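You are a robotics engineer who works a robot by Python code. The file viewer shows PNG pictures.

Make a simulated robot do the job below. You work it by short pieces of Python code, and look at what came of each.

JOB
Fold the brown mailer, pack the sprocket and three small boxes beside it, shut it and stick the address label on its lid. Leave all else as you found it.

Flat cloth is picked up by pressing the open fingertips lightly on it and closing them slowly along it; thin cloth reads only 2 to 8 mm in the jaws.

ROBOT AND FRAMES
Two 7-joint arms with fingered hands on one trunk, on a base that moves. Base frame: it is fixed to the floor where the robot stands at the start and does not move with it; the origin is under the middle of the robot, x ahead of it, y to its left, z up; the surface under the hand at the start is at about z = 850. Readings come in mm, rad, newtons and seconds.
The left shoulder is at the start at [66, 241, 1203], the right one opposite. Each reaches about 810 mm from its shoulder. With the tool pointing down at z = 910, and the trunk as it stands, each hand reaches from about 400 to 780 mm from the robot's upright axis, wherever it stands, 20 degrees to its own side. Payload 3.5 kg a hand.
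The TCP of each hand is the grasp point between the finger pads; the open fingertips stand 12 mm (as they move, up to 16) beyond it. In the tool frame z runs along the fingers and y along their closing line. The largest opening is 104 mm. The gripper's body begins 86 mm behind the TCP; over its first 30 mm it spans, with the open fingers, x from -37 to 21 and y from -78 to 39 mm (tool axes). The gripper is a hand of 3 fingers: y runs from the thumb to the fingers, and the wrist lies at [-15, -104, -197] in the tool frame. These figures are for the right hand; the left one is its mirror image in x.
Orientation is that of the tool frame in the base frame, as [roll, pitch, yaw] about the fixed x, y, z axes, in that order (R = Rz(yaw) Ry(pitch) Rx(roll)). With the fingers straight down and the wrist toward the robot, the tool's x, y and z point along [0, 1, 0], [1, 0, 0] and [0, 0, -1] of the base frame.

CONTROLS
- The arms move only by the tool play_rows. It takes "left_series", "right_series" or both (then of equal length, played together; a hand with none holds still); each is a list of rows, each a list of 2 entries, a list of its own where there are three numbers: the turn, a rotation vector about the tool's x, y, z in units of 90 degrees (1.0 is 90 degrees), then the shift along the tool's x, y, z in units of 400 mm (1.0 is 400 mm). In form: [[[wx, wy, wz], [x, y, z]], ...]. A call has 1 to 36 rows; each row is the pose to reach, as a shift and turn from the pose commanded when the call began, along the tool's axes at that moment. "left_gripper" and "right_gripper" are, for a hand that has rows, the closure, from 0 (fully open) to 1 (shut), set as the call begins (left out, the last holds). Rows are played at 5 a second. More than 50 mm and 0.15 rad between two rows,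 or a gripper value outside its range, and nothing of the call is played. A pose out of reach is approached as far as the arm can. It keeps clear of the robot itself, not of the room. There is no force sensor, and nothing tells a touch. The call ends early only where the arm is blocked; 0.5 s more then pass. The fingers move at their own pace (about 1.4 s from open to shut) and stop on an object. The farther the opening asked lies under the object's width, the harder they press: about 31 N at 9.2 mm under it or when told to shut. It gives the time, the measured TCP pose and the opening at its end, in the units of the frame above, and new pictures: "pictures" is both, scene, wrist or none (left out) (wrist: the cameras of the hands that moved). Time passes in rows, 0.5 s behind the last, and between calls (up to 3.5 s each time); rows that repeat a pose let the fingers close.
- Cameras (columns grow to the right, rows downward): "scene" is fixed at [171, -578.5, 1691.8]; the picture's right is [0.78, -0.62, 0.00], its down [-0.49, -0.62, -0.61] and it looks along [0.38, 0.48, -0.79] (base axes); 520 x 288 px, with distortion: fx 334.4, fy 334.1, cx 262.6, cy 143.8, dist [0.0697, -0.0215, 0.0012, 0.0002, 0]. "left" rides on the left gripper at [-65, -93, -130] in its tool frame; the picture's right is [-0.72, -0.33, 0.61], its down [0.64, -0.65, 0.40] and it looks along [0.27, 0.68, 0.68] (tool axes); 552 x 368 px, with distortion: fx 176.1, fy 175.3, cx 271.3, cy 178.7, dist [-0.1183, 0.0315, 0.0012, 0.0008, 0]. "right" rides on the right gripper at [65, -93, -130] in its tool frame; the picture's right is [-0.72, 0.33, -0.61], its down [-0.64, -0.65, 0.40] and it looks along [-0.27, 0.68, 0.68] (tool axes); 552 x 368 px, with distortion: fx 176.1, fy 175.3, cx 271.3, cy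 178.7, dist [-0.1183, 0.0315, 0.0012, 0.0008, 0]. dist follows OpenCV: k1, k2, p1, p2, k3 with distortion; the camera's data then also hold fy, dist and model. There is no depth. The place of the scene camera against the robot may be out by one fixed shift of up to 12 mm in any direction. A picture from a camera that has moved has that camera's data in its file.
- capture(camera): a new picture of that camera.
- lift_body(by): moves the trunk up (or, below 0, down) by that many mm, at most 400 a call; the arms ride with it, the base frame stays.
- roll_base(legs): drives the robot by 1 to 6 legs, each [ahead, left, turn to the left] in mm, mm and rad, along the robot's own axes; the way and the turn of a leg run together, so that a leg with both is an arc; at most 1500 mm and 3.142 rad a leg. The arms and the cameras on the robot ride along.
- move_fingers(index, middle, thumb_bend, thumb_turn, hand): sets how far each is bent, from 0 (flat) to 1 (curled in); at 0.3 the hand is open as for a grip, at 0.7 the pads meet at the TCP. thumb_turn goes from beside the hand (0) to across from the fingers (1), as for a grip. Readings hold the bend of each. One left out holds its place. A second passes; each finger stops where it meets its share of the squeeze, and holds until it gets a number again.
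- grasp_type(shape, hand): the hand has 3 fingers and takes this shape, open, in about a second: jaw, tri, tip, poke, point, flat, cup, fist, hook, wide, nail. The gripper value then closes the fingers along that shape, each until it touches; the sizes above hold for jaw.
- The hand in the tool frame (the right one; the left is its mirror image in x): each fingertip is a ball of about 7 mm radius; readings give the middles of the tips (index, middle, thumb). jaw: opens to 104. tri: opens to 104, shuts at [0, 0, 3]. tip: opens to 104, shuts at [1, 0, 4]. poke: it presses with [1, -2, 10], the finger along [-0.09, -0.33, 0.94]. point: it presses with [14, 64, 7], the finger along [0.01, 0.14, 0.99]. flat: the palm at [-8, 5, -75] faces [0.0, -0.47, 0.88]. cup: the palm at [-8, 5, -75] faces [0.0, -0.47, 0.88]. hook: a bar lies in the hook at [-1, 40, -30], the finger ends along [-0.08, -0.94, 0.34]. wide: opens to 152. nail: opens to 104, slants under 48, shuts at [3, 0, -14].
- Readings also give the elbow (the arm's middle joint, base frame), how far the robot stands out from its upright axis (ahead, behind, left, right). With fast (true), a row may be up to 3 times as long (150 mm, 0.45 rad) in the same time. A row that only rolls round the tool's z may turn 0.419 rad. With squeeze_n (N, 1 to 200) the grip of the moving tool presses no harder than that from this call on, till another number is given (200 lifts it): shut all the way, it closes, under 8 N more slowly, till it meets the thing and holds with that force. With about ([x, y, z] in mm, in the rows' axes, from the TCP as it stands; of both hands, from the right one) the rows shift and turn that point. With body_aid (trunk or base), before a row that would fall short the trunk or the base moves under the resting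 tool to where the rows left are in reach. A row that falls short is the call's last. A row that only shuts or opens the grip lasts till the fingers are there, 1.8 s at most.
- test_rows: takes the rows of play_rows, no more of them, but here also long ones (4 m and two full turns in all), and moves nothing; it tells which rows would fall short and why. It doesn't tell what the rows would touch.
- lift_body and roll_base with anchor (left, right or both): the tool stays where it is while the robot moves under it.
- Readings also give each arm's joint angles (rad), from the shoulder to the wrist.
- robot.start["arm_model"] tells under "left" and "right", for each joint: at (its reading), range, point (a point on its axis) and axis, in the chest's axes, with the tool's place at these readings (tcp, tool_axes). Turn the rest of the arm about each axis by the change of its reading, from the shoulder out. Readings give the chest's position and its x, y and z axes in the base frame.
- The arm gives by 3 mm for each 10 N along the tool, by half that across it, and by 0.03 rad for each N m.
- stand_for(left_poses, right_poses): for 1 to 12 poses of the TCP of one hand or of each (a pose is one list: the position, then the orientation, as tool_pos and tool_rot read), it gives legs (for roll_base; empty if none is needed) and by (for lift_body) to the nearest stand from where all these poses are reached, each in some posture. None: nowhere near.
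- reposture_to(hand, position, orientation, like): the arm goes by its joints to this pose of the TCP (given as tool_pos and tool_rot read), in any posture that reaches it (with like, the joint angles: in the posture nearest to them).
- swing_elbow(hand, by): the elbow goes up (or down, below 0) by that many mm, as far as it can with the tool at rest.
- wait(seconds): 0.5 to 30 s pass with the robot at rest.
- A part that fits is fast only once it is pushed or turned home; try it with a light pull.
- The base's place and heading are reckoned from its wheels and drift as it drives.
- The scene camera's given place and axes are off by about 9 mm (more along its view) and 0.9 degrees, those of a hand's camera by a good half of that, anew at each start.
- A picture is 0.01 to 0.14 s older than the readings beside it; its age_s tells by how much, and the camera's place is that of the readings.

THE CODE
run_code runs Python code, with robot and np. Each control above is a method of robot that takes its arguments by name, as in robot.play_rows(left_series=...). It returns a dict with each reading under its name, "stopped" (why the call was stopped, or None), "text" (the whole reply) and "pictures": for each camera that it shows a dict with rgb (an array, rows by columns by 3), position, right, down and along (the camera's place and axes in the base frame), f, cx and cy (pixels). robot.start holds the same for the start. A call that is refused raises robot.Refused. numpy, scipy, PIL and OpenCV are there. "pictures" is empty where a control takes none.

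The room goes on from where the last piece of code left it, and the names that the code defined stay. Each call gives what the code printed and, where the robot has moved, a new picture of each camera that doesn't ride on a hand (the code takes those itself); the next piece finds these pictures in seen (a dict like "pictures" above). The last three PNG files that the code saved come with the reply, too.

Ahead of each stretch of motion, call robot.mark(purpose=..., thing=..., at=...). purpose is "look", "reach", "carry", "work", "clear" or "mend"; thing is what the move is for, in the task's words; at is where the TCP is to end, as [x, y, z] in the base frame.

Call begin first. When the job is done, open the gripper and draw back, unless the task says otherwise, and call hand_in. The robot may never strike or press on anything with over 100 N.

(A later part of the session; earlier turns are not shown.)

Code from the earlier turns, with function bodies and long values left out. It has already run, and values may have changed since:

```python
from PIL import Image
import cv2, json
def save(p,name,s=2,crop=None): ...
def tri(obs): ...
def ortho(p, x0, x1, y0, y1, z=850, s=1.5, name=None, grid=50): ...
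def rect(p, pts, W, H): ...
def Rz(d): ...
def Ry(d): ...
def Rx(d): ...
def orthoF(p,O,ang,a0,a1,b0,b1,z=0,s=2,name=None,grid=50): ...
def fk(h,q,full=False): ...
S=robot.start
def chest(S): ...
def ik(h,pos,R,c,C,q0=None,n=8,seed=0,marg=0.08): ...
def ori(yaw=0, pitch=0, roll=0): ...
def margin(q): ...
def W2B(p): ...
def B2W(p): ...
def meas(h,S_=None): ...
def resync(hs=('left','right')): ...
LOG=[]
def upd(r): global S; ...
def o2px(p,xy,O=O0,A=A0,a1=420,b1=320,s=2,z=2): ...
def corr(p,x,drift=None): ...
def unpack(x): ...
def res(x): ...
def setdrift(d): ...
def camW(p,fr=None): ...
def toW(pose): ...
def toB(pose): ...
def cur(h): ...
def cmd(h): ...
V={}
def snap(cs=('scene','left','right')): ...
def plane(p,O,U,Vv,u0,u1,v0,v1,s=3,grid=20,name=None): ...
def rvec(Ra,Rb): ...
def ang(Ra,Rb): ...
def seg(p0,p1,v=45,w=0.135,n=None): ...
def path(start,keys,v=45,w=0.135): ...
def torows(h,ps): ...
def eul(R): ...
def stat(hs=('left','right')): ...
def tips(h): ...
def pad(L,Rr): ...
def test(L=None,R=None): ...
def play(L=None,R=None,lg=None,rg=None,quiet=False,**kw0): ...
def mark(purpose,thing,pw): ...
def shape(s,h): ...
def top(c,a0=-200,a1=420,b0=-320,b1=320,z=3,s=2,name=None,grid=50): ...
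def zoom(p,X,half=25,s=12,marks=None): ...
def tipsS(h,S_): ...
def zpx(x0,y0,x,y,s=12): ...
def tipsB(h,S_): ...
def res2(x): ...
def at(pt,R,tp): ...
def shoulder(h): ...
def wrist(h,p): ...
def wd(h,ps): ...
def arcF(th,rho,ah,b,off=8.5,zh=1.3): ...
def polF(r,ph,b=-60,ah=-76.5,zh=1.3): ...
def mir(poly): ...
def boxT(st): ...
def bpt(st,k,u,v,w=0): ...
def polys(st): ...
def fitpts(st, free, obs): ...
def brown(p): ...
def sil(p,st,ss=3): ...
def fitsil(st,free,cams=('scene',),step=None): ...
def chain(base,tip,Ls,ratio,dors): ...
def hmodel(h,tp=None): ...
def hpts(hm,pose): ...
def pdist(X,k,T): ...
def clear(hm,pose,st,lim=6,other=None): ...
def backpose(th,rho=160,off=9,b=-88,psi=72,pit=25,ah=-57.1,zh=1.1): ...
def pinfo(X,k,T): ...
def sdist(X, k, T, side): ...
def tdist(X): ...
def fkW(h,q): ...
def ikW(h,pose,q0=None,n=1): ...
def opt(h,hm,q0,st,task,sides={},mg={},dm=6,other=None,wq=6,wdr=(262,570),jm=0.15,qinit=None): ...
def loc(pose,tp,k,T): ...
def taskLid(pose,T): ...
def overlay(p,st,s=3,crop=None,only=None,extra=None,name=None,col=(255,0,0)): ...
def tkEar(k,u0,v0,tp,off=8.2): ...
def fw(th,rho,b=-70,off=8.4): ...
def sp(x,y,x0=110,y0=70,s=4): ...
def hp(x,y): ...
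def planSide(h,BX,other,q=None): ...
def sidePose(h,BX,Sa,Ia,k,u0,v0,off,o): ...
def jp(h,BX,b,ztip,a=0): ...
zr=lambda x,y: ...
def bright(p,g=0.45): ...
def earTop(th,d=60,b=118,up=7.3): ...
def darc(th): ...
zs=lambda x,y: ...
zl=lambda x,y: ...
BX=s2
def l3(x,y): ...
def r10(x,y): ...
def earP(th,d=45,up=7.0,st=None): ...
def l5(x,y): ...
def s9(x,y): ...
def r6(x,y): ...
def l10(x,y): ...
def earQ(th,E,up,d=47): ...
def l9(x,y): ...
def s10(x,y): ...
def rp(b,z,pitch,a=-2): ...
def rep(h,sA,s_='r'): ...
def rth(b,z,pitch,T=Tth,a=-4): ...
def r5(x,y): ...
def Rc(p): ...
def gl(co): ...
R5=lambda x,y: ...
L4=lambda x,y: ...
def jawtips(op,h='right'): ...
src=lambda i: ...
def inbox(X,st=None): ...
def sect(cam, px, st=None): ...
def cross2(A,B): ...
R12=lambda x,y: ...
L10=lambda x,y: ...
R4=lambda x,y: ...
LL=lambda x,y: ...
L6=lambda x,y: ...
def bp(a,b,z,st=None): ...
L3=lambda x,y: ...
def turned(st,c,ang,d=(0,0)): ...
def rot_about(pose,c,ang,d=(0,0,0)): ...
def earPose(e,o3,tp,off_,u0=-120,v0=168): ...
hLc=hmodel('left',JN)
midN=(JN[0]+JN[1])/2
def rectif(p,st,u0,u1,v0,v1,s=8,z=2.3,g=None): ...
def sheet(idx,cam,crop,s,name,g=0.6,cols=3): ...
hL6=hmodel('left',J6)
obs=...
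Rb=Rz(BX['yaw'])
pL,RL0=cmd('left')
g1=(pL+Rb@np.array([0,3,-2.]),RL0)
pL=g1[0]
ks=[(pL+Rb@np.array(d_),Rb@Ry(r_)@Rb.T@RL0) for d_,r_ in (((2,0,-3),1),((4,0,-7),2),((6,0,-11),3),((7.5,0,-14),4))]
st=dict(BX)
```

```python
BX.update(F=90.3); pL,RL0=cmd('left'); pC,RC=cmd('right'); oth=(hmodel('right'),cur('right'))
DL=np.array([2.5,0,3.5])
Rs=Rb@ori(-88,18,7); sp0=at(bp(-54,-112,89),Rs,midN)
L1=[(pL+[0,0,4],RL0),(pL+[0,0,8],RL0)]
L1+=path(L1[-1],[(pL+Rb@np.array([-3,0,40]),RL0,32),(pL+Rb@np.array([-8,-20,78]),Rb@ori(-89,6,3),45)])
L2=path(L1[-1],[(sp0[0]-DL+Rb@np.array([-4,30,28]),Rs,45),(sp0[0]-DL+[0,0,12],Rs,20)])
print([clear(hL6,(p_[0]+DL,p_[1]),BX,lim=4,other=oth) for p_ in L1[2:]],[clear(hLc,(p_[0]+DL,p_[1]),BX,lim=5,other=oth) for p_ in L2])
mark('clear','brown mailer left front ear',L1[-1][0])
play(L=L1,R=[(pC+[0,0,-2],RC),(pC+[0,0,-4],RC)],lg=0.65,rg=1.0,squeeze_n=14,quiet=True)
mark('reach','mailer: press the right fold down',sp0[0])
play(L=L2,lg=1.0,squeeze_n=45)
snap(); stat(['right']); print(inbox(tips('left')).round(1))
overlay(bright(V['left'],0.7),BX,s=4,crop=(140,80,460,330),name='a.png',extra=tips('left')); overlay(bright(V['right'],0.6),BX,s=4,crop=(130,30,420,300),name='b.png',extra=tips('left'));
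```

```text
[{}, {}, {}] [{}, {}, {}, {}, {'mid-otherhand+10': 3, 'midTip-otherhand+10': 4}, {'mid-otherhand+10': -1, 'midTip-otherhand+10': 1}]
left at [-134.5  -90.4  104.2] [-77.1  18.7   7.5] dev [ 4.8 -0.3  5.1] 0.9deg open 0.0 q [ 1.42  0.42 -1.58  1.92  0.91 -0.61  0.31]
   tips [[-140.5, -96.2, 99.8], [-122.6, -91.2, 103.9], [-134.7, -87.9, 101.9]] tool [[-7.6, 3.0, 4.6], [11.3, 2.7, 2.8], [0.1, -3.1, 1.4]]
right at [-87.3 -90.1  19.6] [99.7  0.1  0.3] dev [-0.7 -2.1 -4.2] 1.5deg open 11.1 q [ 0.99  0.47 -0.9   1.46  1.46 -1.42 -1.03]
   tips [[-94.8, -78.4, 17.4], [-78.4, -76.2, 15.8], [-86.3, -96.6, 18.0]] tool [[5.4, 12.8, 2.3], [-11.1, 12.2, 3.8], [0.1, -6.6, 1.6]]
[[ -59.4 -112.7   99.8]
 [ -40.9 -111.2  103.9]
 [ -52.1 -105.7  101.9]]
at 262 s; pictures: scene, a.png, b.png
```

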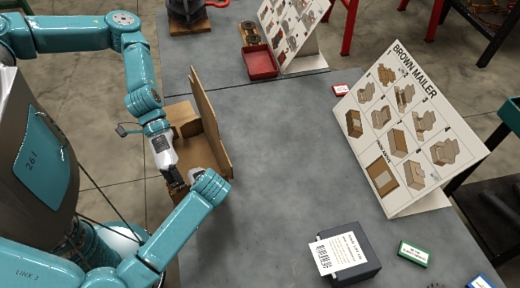

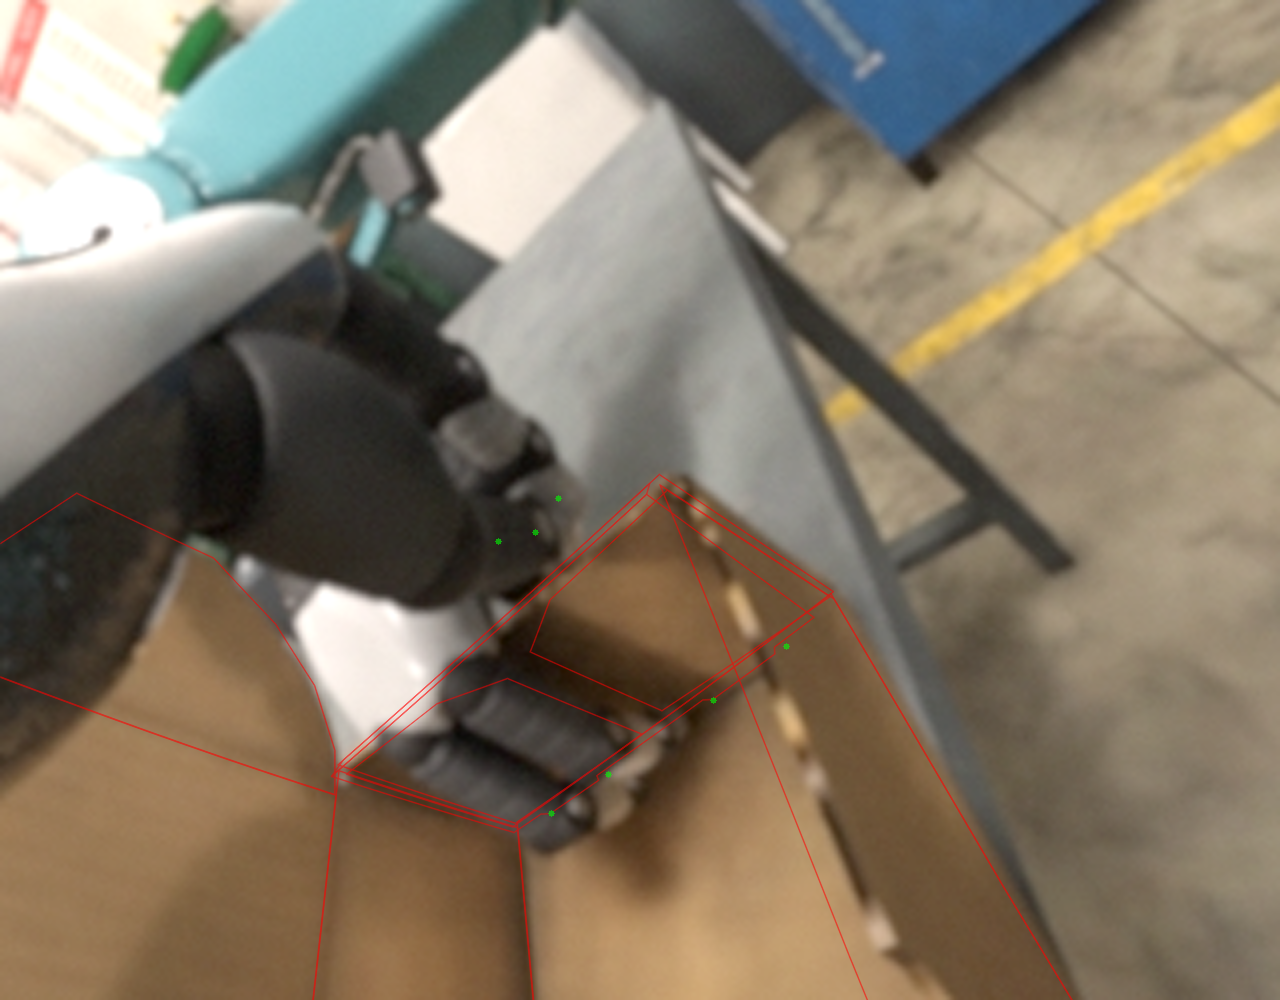

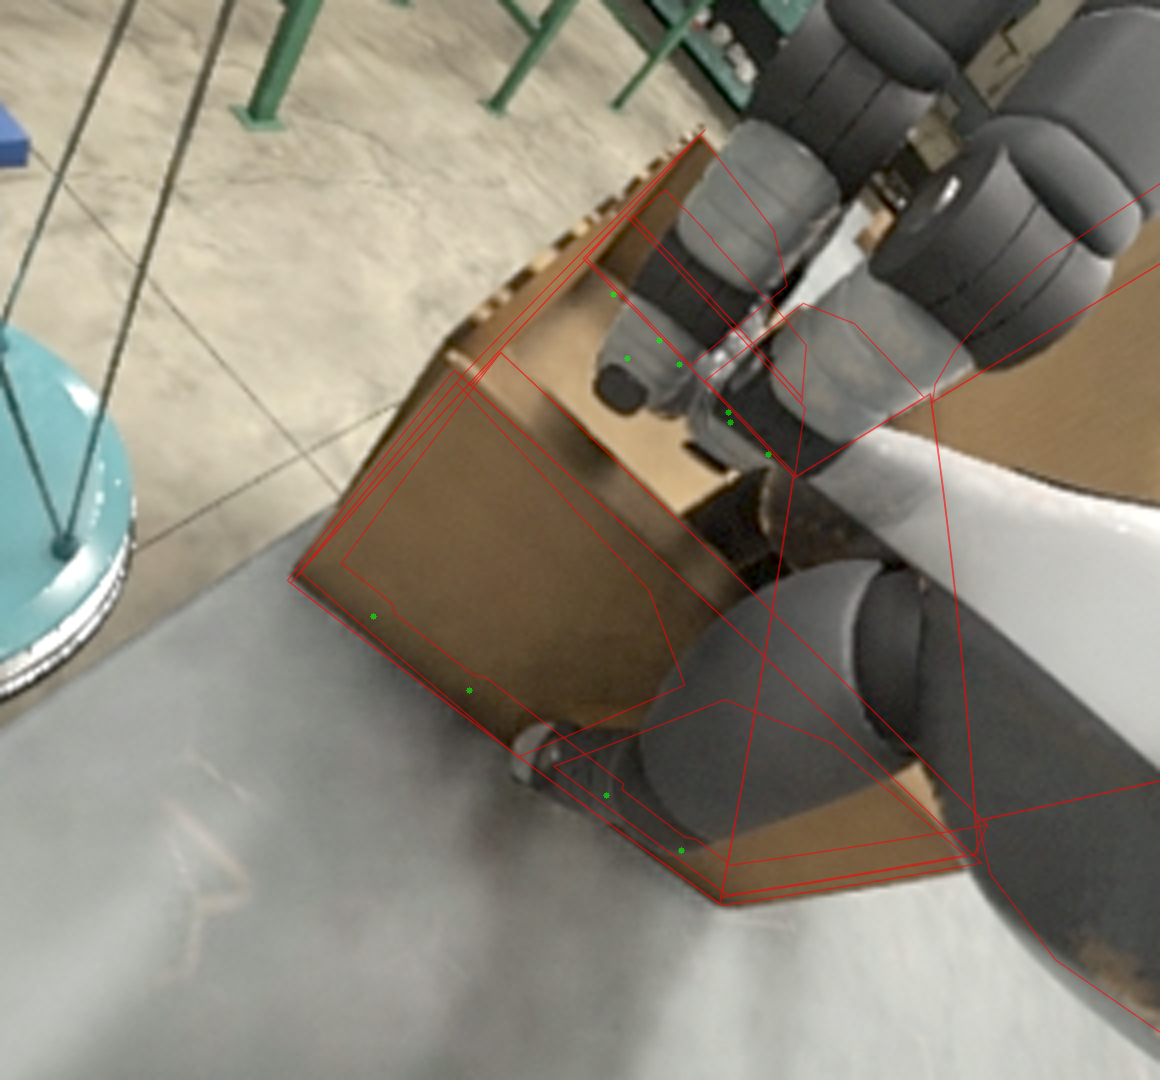

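```python
LQ=lambda x,y:(140+x/4,80+y/4)
obs=[(V['right'],'Sr',-77.5,-118,R4(291,575)),(V['right'],'Sr',77.5,-118,R4(724,906)),(V['right'],'Sr',-77.5,-197,R4(462,366)),
(V['right'],'F',-154.6,-115.8,R4(446,336)),(V['right'],'F',-154.6,115.8,R4(697,128)),(V['right'],'B',155,115.8,R4(930,402)),
(V['left'],'F',-154.6,-115.8,LQ(684,477)),(V['left'],'base',-76.5,-118,LQ(836,596))]
o_=fitpts(BX,['a','b','yaw','F','Sr'],obs)
n=len(LOG)-1
ims=[]
for i in (97,98,102,n):
    im=Image.fromarray(bright(LOG[i][3]['left'],0.5)['rgb']).crop((255,200,365,310)).resize((880,880),Image.BICUBIC); a_=np.array(im); cv2.putText(a_,str(i),(5,25),0,0.9,(255,0,0),2); ims.append(a_)
Image.fromarray(np.vstack([np.hstack(ims[:2]),np.hstack(ims[2:])])).save('a.png')
for i in (97,98,102,n): print(i,LOG[i][1]['left_tool_pos'],LOG[i][1]['left_tool_rot'],LOG[i][1]['right_bend'])
```

```text
{'a': -101.0, 'b': 27.7, 'yaw': 9.7, 'F': 85.4, 'Sr': 89.4} res [ 0.9 -0.9 -0.8 -0.4 -0.4 -0.4 -1.2  0.7  1.1 -0.8  1.2 -0.5 -1.2 -0.4 -1.   1. ]
97 [284.3, -94.5, 948.7] [2.819, -0.131, -0.187] [0.7, 0.69, 0.67, 1.0]
98 [282.1, -96.1, 943.9] [2.812, -0.13, -0.192] [0.7, 0.69, 0.67, 1.0]
102 [284.0, -93.9, 942.3] [2.803, -0.129, -0.19] [0.59, 0.59, 0.59, 1.0]
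109 [287.4, -93.4, 954.2] [2.815, -0.131, -0.188] [0.69, 0.67, 0.68, 1.0]
at 262 s; pictures: a.png
```

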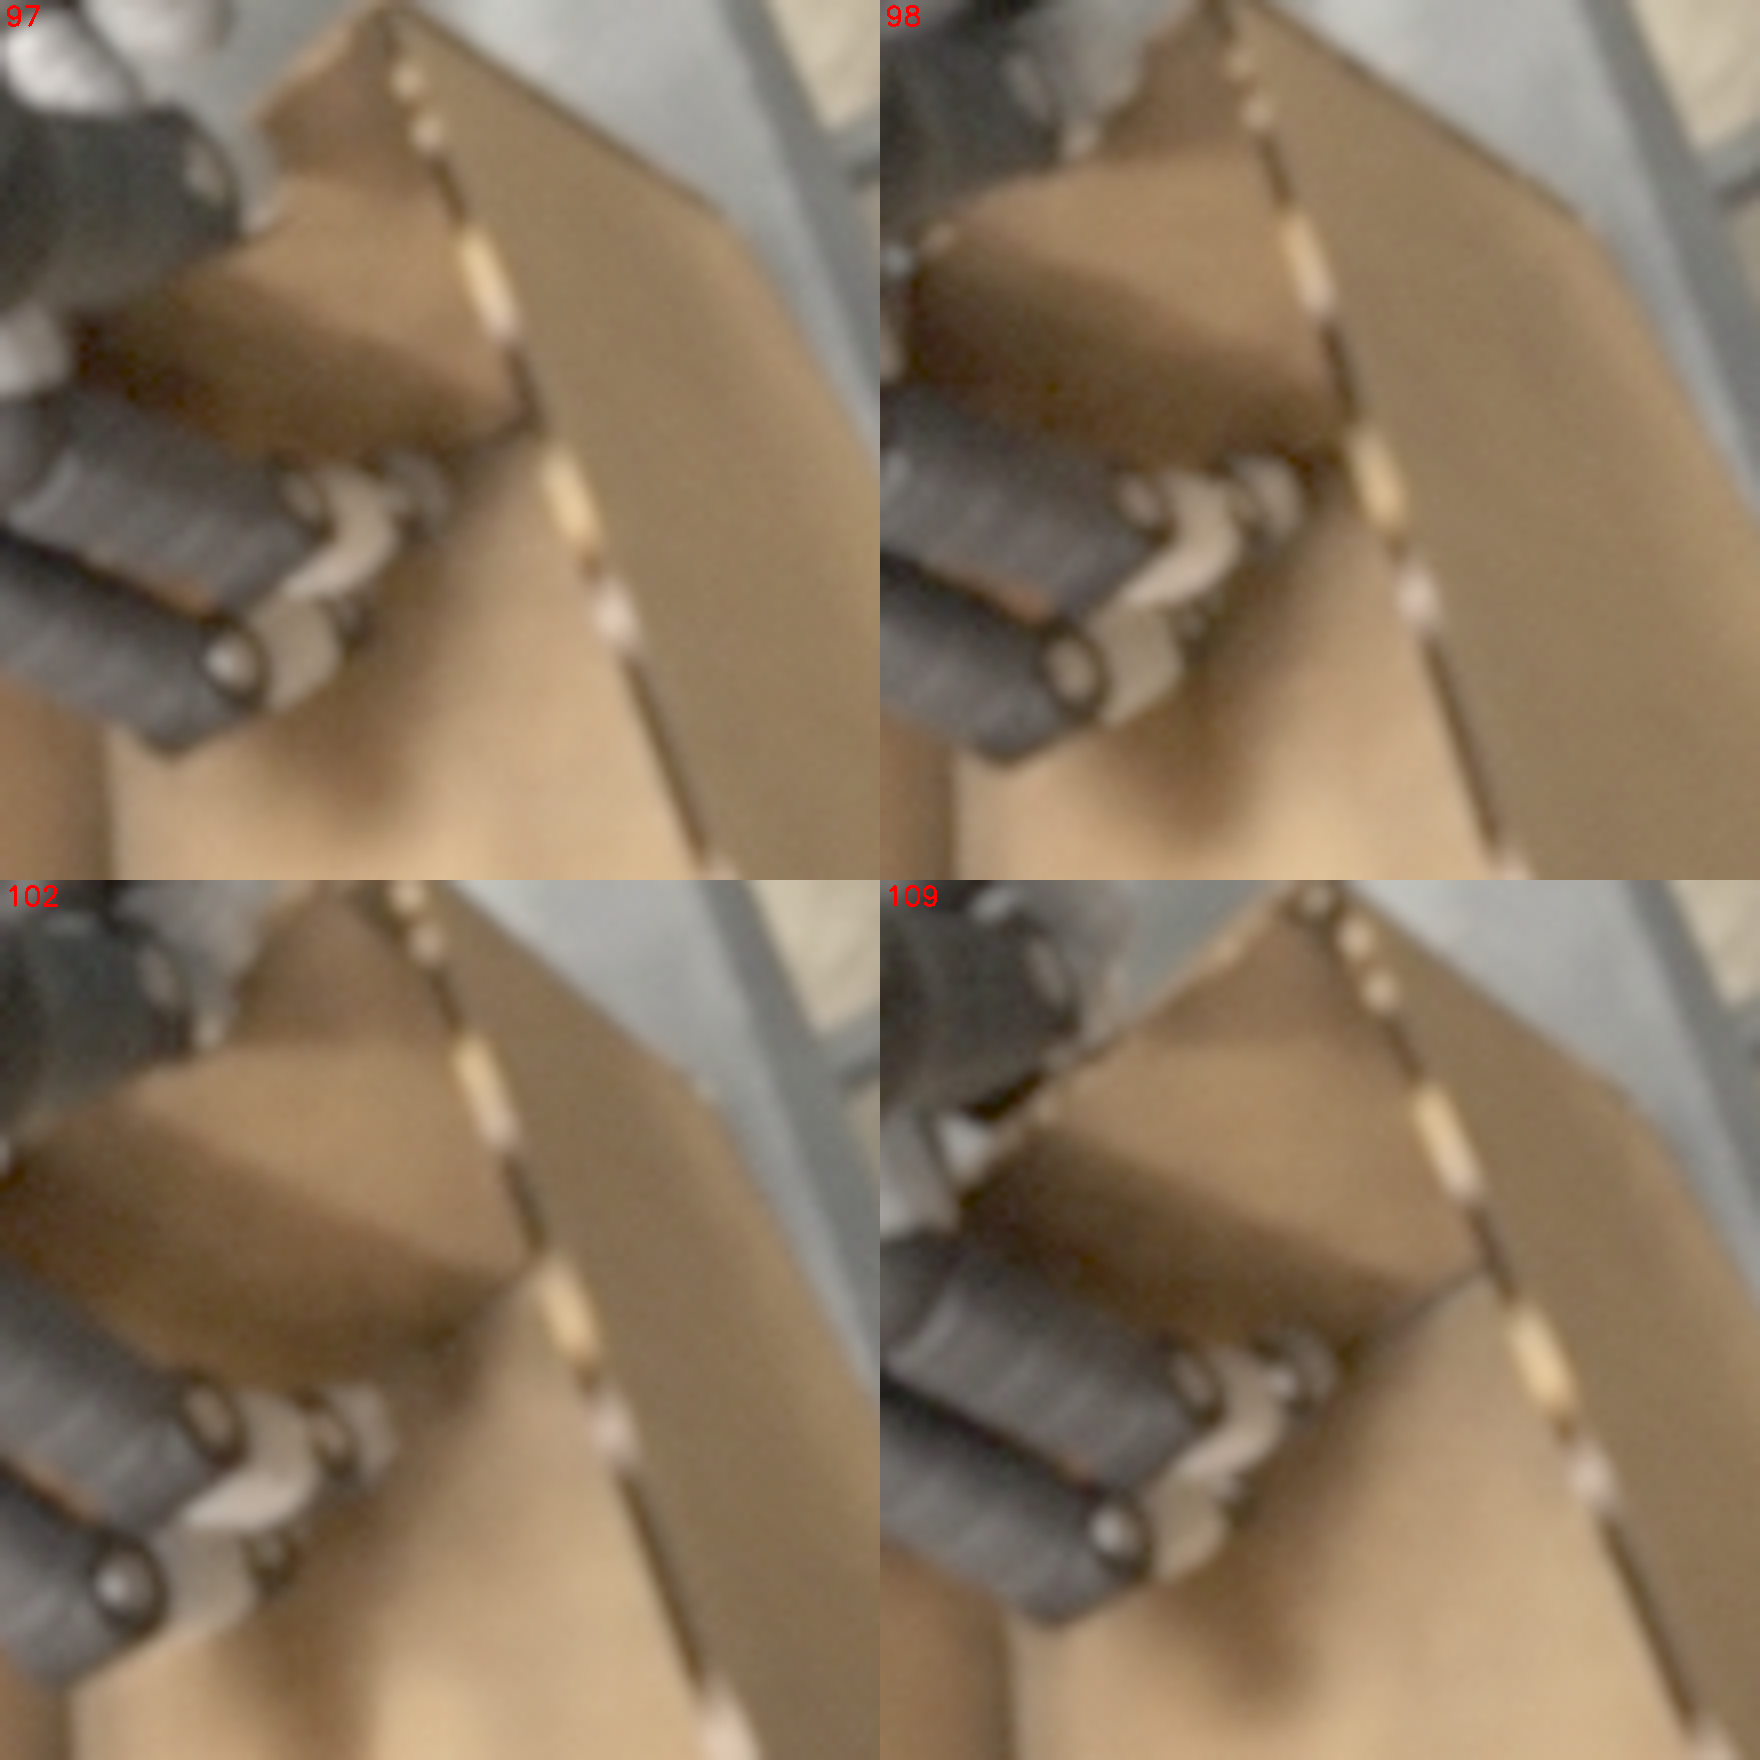

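```python
BX.update(o_); Rb=Rz(BX['yaw'])
print(inbox(tips('left')).round(1))
pL,RL0=cmd('left')
db=-112.3-inbox(tips('left'))[:2,1].mean(); print(db)
ks=[(pL+Rb@np.array([a_,db+b_,z_]),RL0) for a_,b_,z_ in ((-1,0,-4),(-1,0,-7),(-1,0,-11),(-1,-0.3,-15),(-0.8,-0.6,-19),(-0.6,-1,-22.5))]
mark('work','mailer: press the right fold down',ks[-1][0])
play(L=ks)
snap(); stat(['right']); print(inbox(tips('left')).round(1),inbox(tips('right')).round(1))
overlay(bright(V['right'],0.6),BX,s=5,crop=(180,70,400,290),name='b.png',extra=tips('left'));
save(bright(V['left'],0.5),'a.png',s=8,crop=(235,180,365,310))
```

```text
[[ -59.8 -115.5   99.8]
 [ -41.3 -113.6  103.9]
 [ -52.7 -108.3  101.9]]
2.251433381776522
left at [-138.   -89.8   89.5] [-77.2  19.1   7.6] dev [ 2.1 -0.8 12.9] 1.3deg open 0.0 q [ 1.38  0.43 -1.59  1.92  0.86 -0.59  0.31]
   tips [[-144.4, -90.7, 86.7], [-129.7, -91.4, 89.6], [-137.7, -94.4, 92.6]] tool [[-6.8, -1.1, 1.6], [7.7, 2.9, 2.0], [-0.3, 5.4, -1.5]]
right at [-87.3 -90.5  19.4] [99.7 -0.   0.3] dev [-0.8 -2.5 -4.4] 1.7deg open 10.9 q [ 0.99  0.47 -0.9   1.46  1.46 -1.42 -1.03]
   tips [[-94.8, -78.8, 17.1], [-78.5, -76.6, 15.5], [-86.3, -97.0, 17.8]] tool [[5.4, 12.8, 2.3], [-11.1, 12.2, 3.8], [0.1, -6.6, 1.6]]
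[[ -62.8 -109.4   86.7]
 [ -48.3 -112.5   89.6]
 [ -56.7 -114.2   92.6]] [[ -11.9 -106.    17.1]
 [   4.6 -106.6   15.5]
 [  -6.5 -125.4   17.8]]
at 264 s; pictures: scene, b.png, a.png
```

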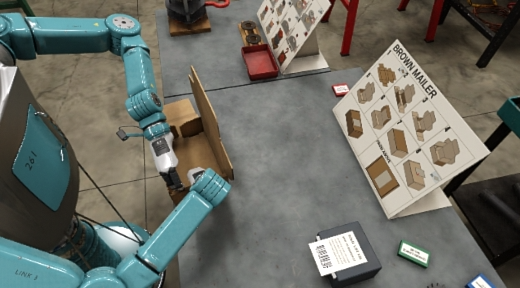

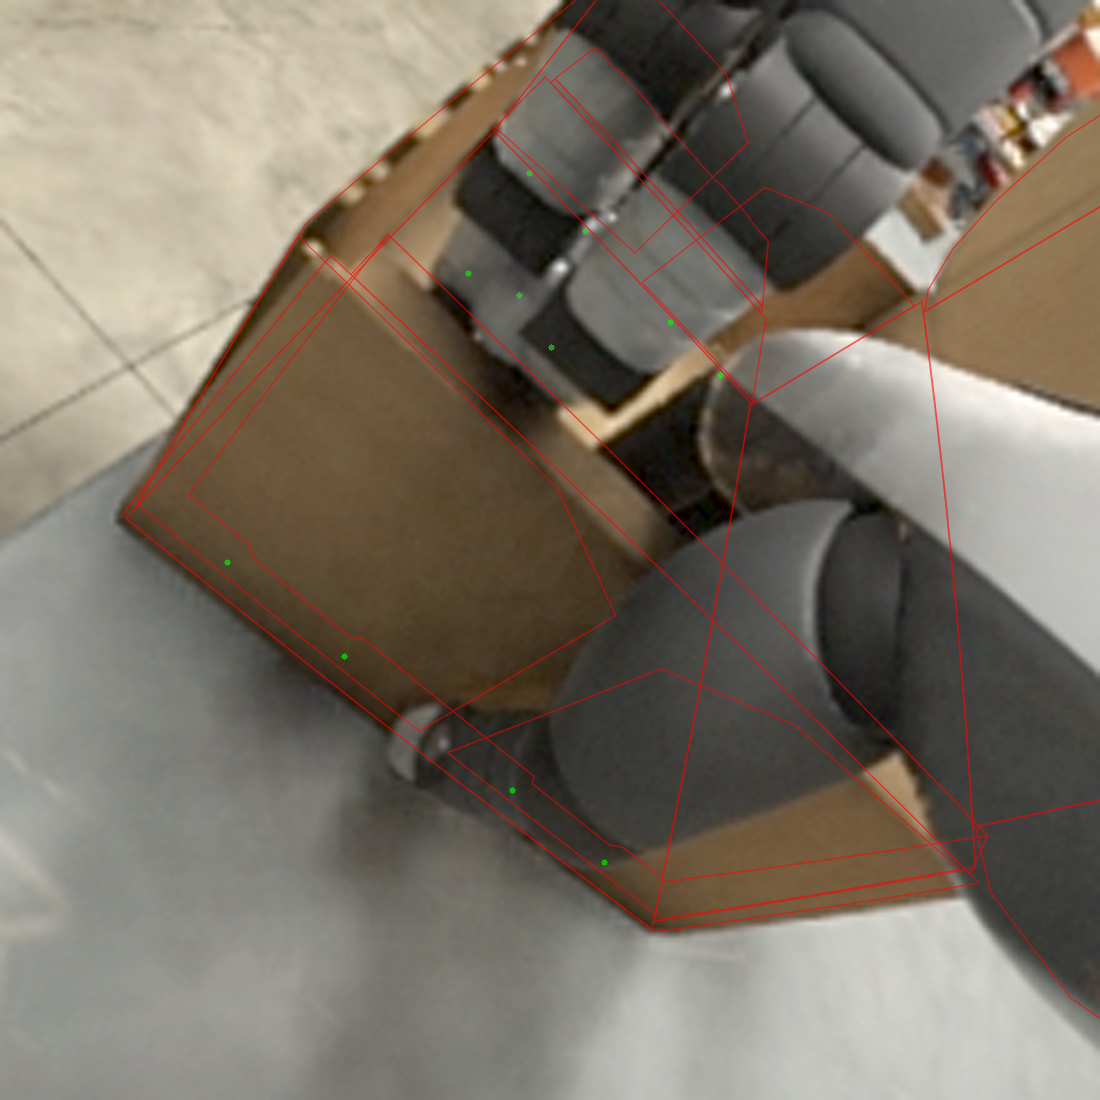

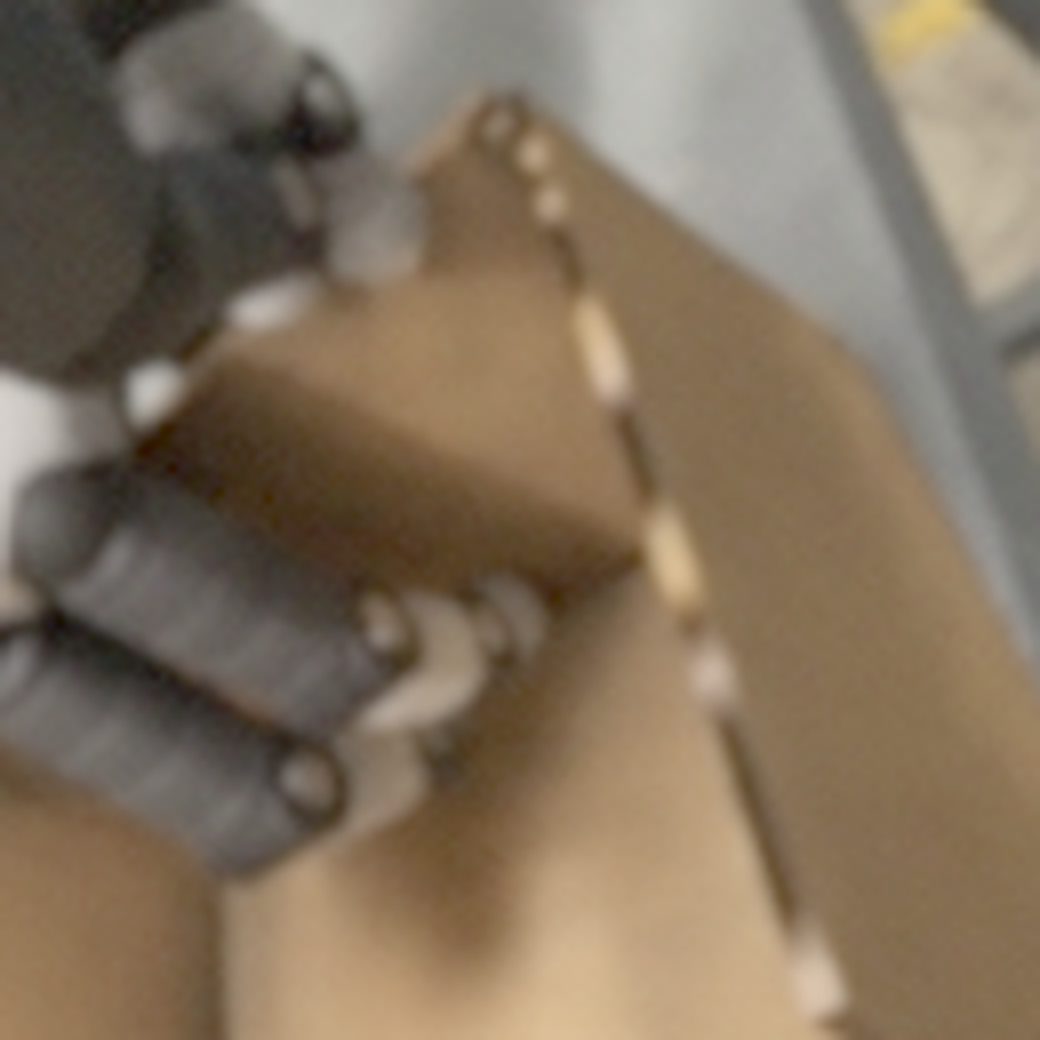

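```python
pL,RL0=cmd('left'); pC,RC=cmd('right')
ks=[(pL+Rb@np.array([0,b_,z_]),RL0) for b_,z_ in ((-0.4,-3),(-0.8,-5.5))]
play(L=ks,quiet=True)
snap(['left']); save(bright(V['left'],0.5),'c.png',s=8,crop=(235,180,365,310)); stat()
mark('work','mailer: lock the right side wall tabs',pC)
play(R=[(pC+[0,0,1],RC),(pC+[0,0,2],RC)],rg=0.85)
snap(); stat(['left']); print(inbox(tips('left')).round(1),inbox(tips('right')).round(1))
overlay(bright(V['right'],0.6),BX,s=5,crop=(180,70,400,290),name='b.png',extra=tips('left'));
save(bright(V['left'],0.5),'a.png',s=8,crop=(235,180,365,310))
```

```text
left at [-137.   -90.7   88.4] [-77.1  19.7   7.8] dev [ 2.9 -0.9 17.3] 1.9deg open 0.0 q [ 1.37  0.42 -1.59  1.91  0.84 -0.58  0.31]
   tips [[-143.5, -91.6, 85.6], [-128.7, -92.2, 88.6], [-136.7, -95.3, 91.6]] tool [[-6.8, -1.1, 1.6], [7.7, 2.9, 2.0], [-0.3, 5.4, -1.5]]
right at [-87.6 -91.8  19.3] [99.7 -0.1  0.3] dev [-1.1 -3.8 -4.5] 1.7deg open 10.8 q [ 0.99  0.47 -0.9   1.46  1.46 -1.42 -1.04]
   tips [[-95.1, -80.1, 17.0], [-78.8, -77.9, 15.4], [-86.4, -99.3, 17.6]] tool [[5.4, 12.8, 2.3], [-11.1, 12.2, 3.8], [0.1, -7.6, 1.7]]
right at [-88.1 -90.7  19.7] [99.7 -0.1  0.5] dev [-1.6 -2.7 -6.1] 1.8deg open 13.0 q [ 0.99  0.47 -0.9   1.46  1.47 -1.42 -1.03]
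   tips [[-96.8, -77.6, 16.6], [-79.1, -75.3, 14.8], [-86.6, -100.6, 16.8]] tool [[6.3, 14.4, 3.1], [-11.5, 13.7, 4.8], [0.2, -10.0, 2.9]]
left at [-137.1  -90.7   88.3] [-77.   19.7   7.7] dev [ 2.8 -1.  17.2] 1.9deg open 0.0 q [ 1.37  0.42 -1.59  1.91  0.84 -0.58  0.31]
   tips [[-143.6, -91.7, 85.5], [-128.8, -92.3, 88.4], [-136.8, -95.3, 91.5]] tool [[-6.8, -1.1, 1.6], [7.7, 2.9, 2.0], [-0.3, 5.4, -1.5]]
[[ -62.1 -110.5   85.5]
 [ -47.6 -113.6   88.4]
 [ -56.  -115.2   91.5]] [[ -13.6 -104.5   16.6]
 [   4.2 -105.2   14.8]
 [  -7.5 -128.9   16.8]]
at 266 s; pictures: scene, c.png, b.png, a.png
```

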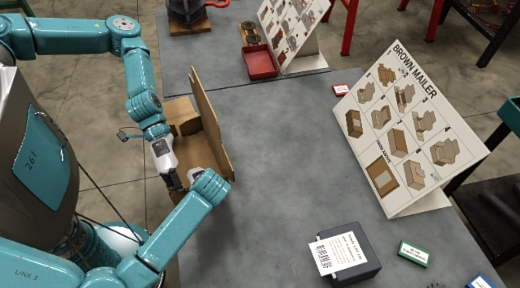

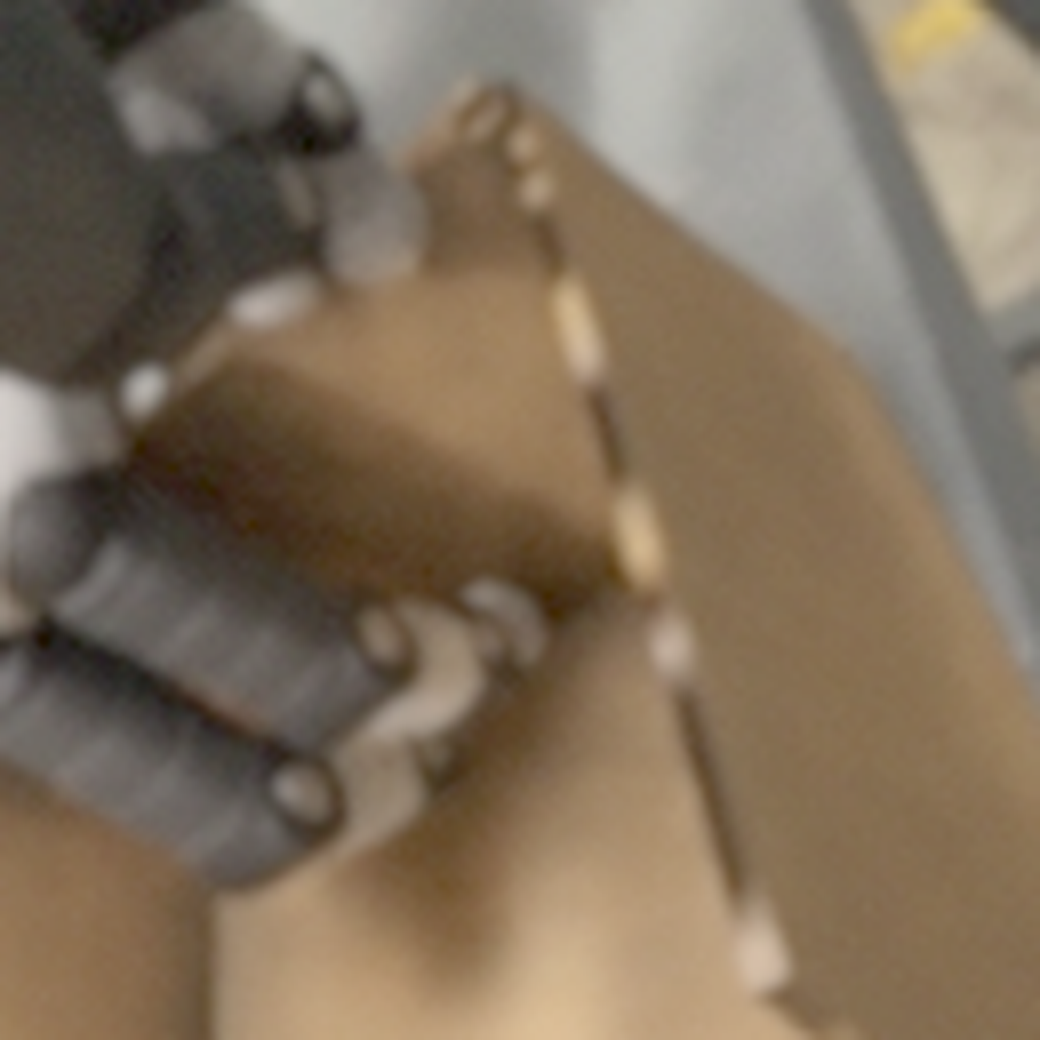

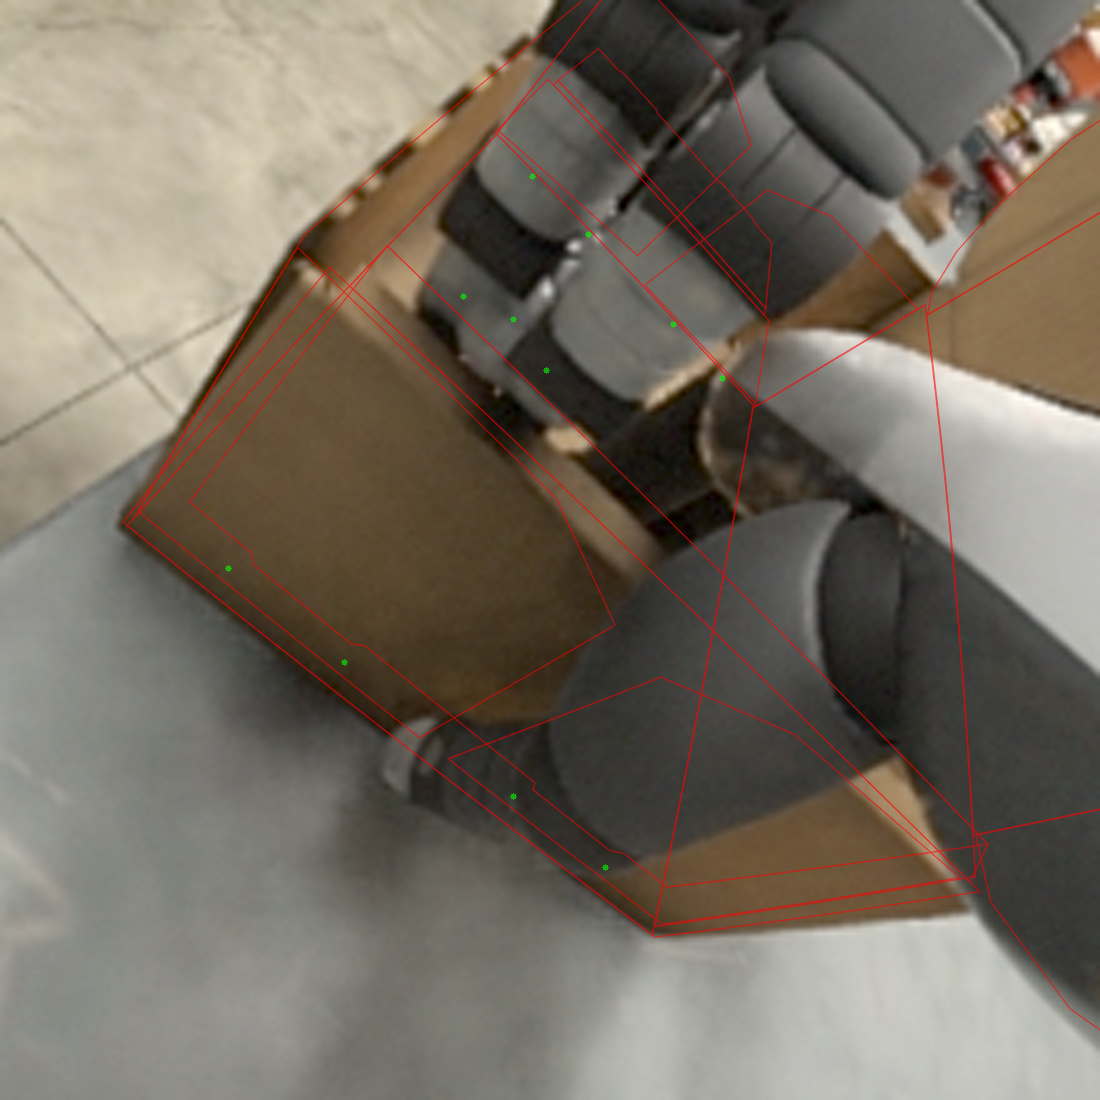

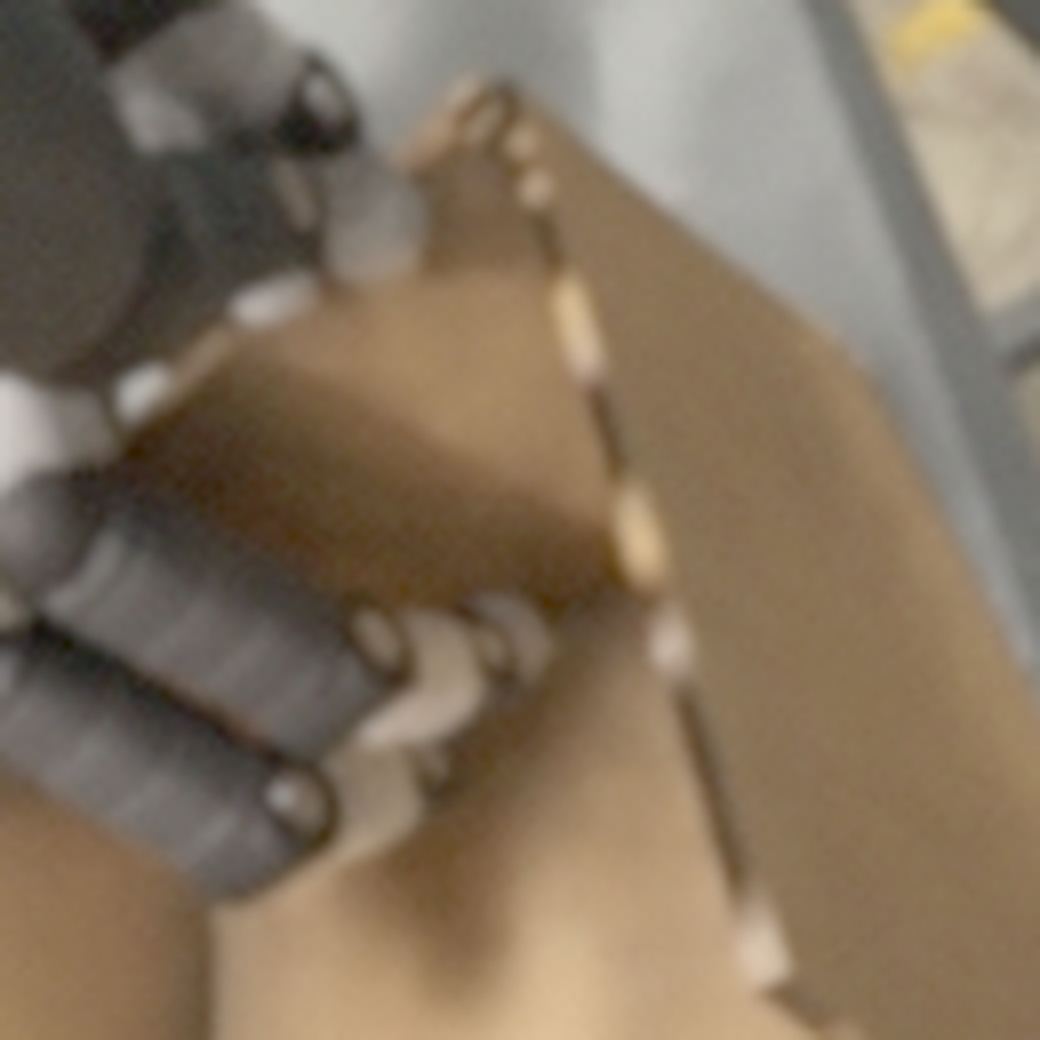

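```python
pC,RC=cmd('right')
play(R=[(pC+[0,0,1],RC),(pC+[0,0,3],RC)],rg=0.76)
snap(); stat(['left']); print(inbox(tips('left')).round(1),inbox(tips('right')).round(1))
save(bright(V['right'],0.6),'b.png',s=5,crop=(180,70,400,290))
save(bright(V['left'],0.5),'a.png',s=8,crop=(235,180,365,310))
```

```text
right at [-87.9 -89.9  23.3] [99.7 -0.   0.5] dev [-1.4 -1.9 -5.5] 1.7deg open 26.2 q [ 0.99  0.47 -0.9   1.47  1.47 -1.43 -1.02]
   tips [[-97.4, -71.7, 19.7], [-80.9, -68.4, 19.5], [-85.0, -111.1, 19.9]] tool [[6.2, 19.5, 3.6], [-10.6, 20.0, 3.7], [0.7, -21.4, 3.4]]
left at [-137.2  -90.7   88.3] [-77.   19.7   7.7] dev [ 2.8 -1.  17.2] 1.9deg open 0.0 q [ 1.37  0.42 -1.59  1.91  0.84 -0.58  0.31]
   tips [[-143.7, -91.7, 85.5], [-128.9, -92.3, 88.4], [-136.9, -95.4, 91.5]] tool [[-6.8, -1.1, 1.6], [7.7, 2.9, 2.0], [-0.3, 5.4, -1.5]]
[[ -62.2 -110.5   85.5]
 [ -47.7 -113.6   88.4]
 [ -56.1 -115.3   91.5]] [[ -13.2  -98.6   19.7]
 [   3.6  -98.1   19.5]
 [  -7.6 -139.5   19.9]]
at 266 s; pictures: scene, b.png, a.png
```

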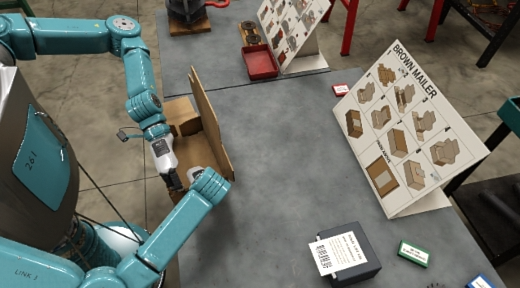

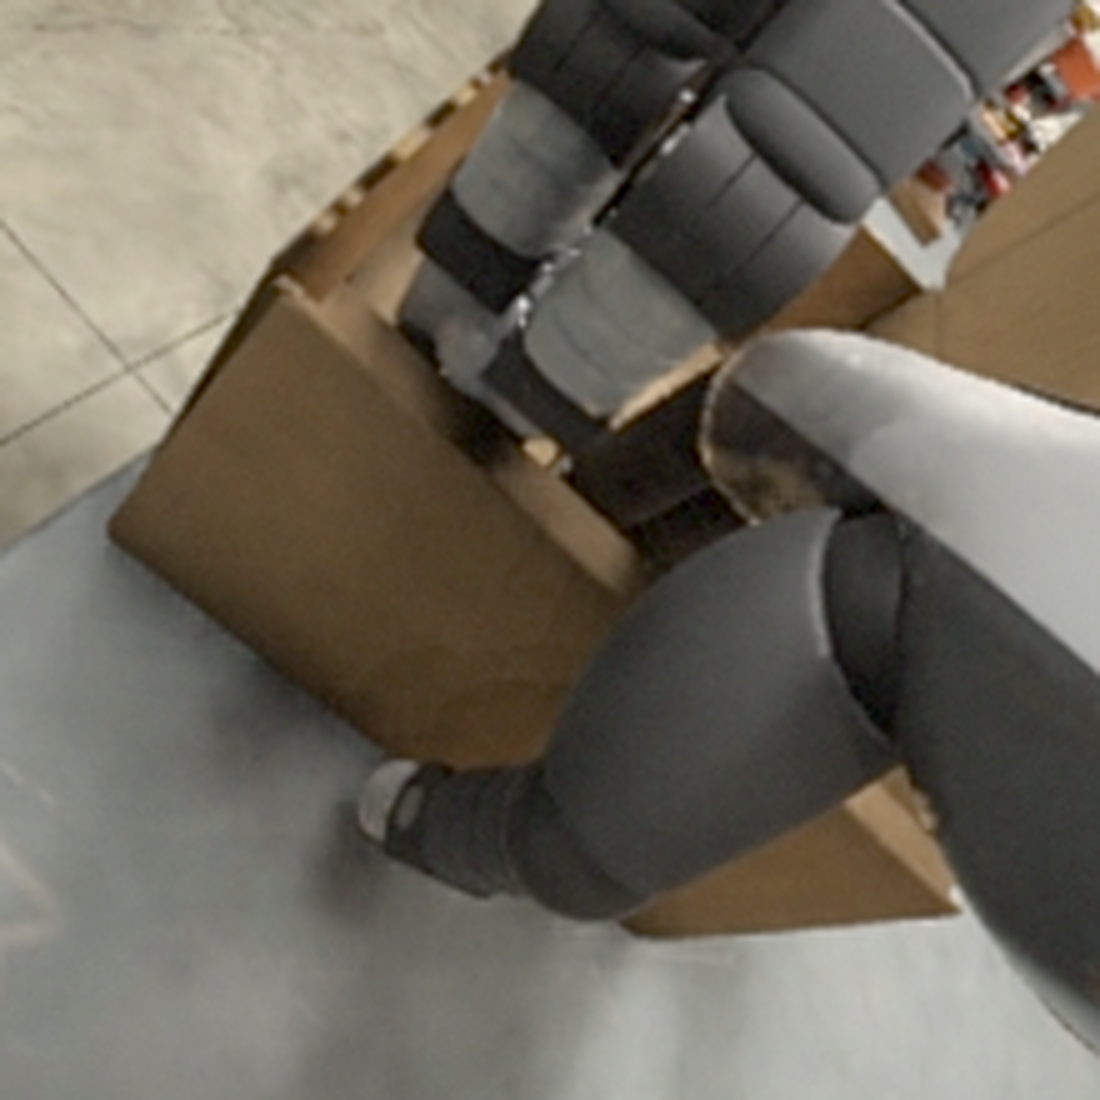

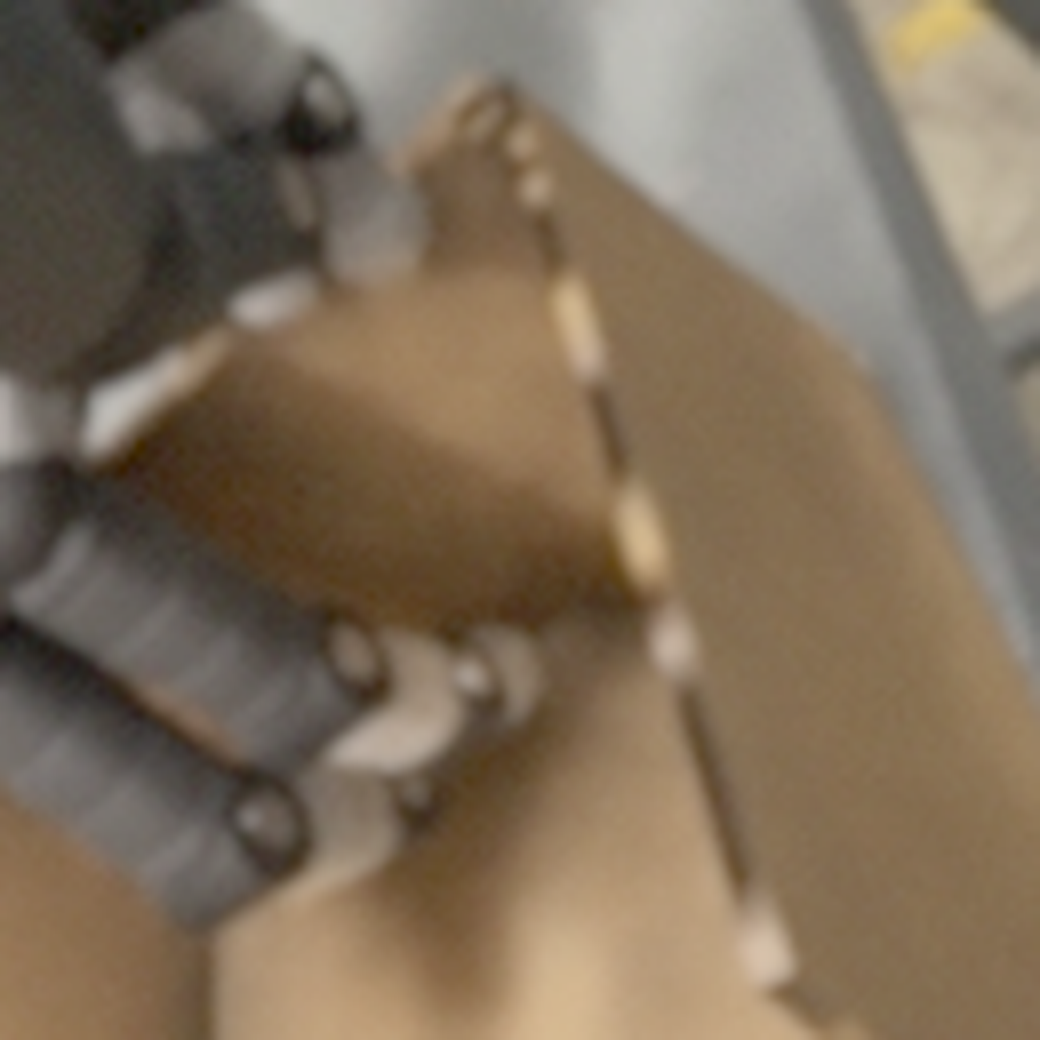

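```python
def avg(cam,n=6):
    a_=[]
    for i in range(n): a_.append(robot.capture(camera=cam)['pictures'][cam]['rgb'].astype(float))
    return np.mean(a_,0),np.std(a_,0).mean()
n=len(LOG)-1
def enh(im,crop,s=12):
    x=np.array(im,float)[crop[1]:crop[3],crop[0]:crop[2]]; lo,hi=np.percentile(x,1),np.percentile(x,80); x=np.clip((x-lo)/(hi-lo),0,1)**0.7*255
    return cv2.resize(x.astype(np.uint8),None,fx=s,fy=s,interpolation=cv2.INTER_CUBIC)
cr=(280,235,330,285)
ims=[enh(LOG[i][3]['left']['rgb'],cr) for i in (n-3,n-2,n-1,n)]
Image.fromarray(np.vstack([np.hstack(ims[:2]),np.hstack(ims[2:])])).save('a.png')
A_,sd=avg('left'); print(sd)
```

```text
2.878204179552155
at 266 s; pictures: a.png
```

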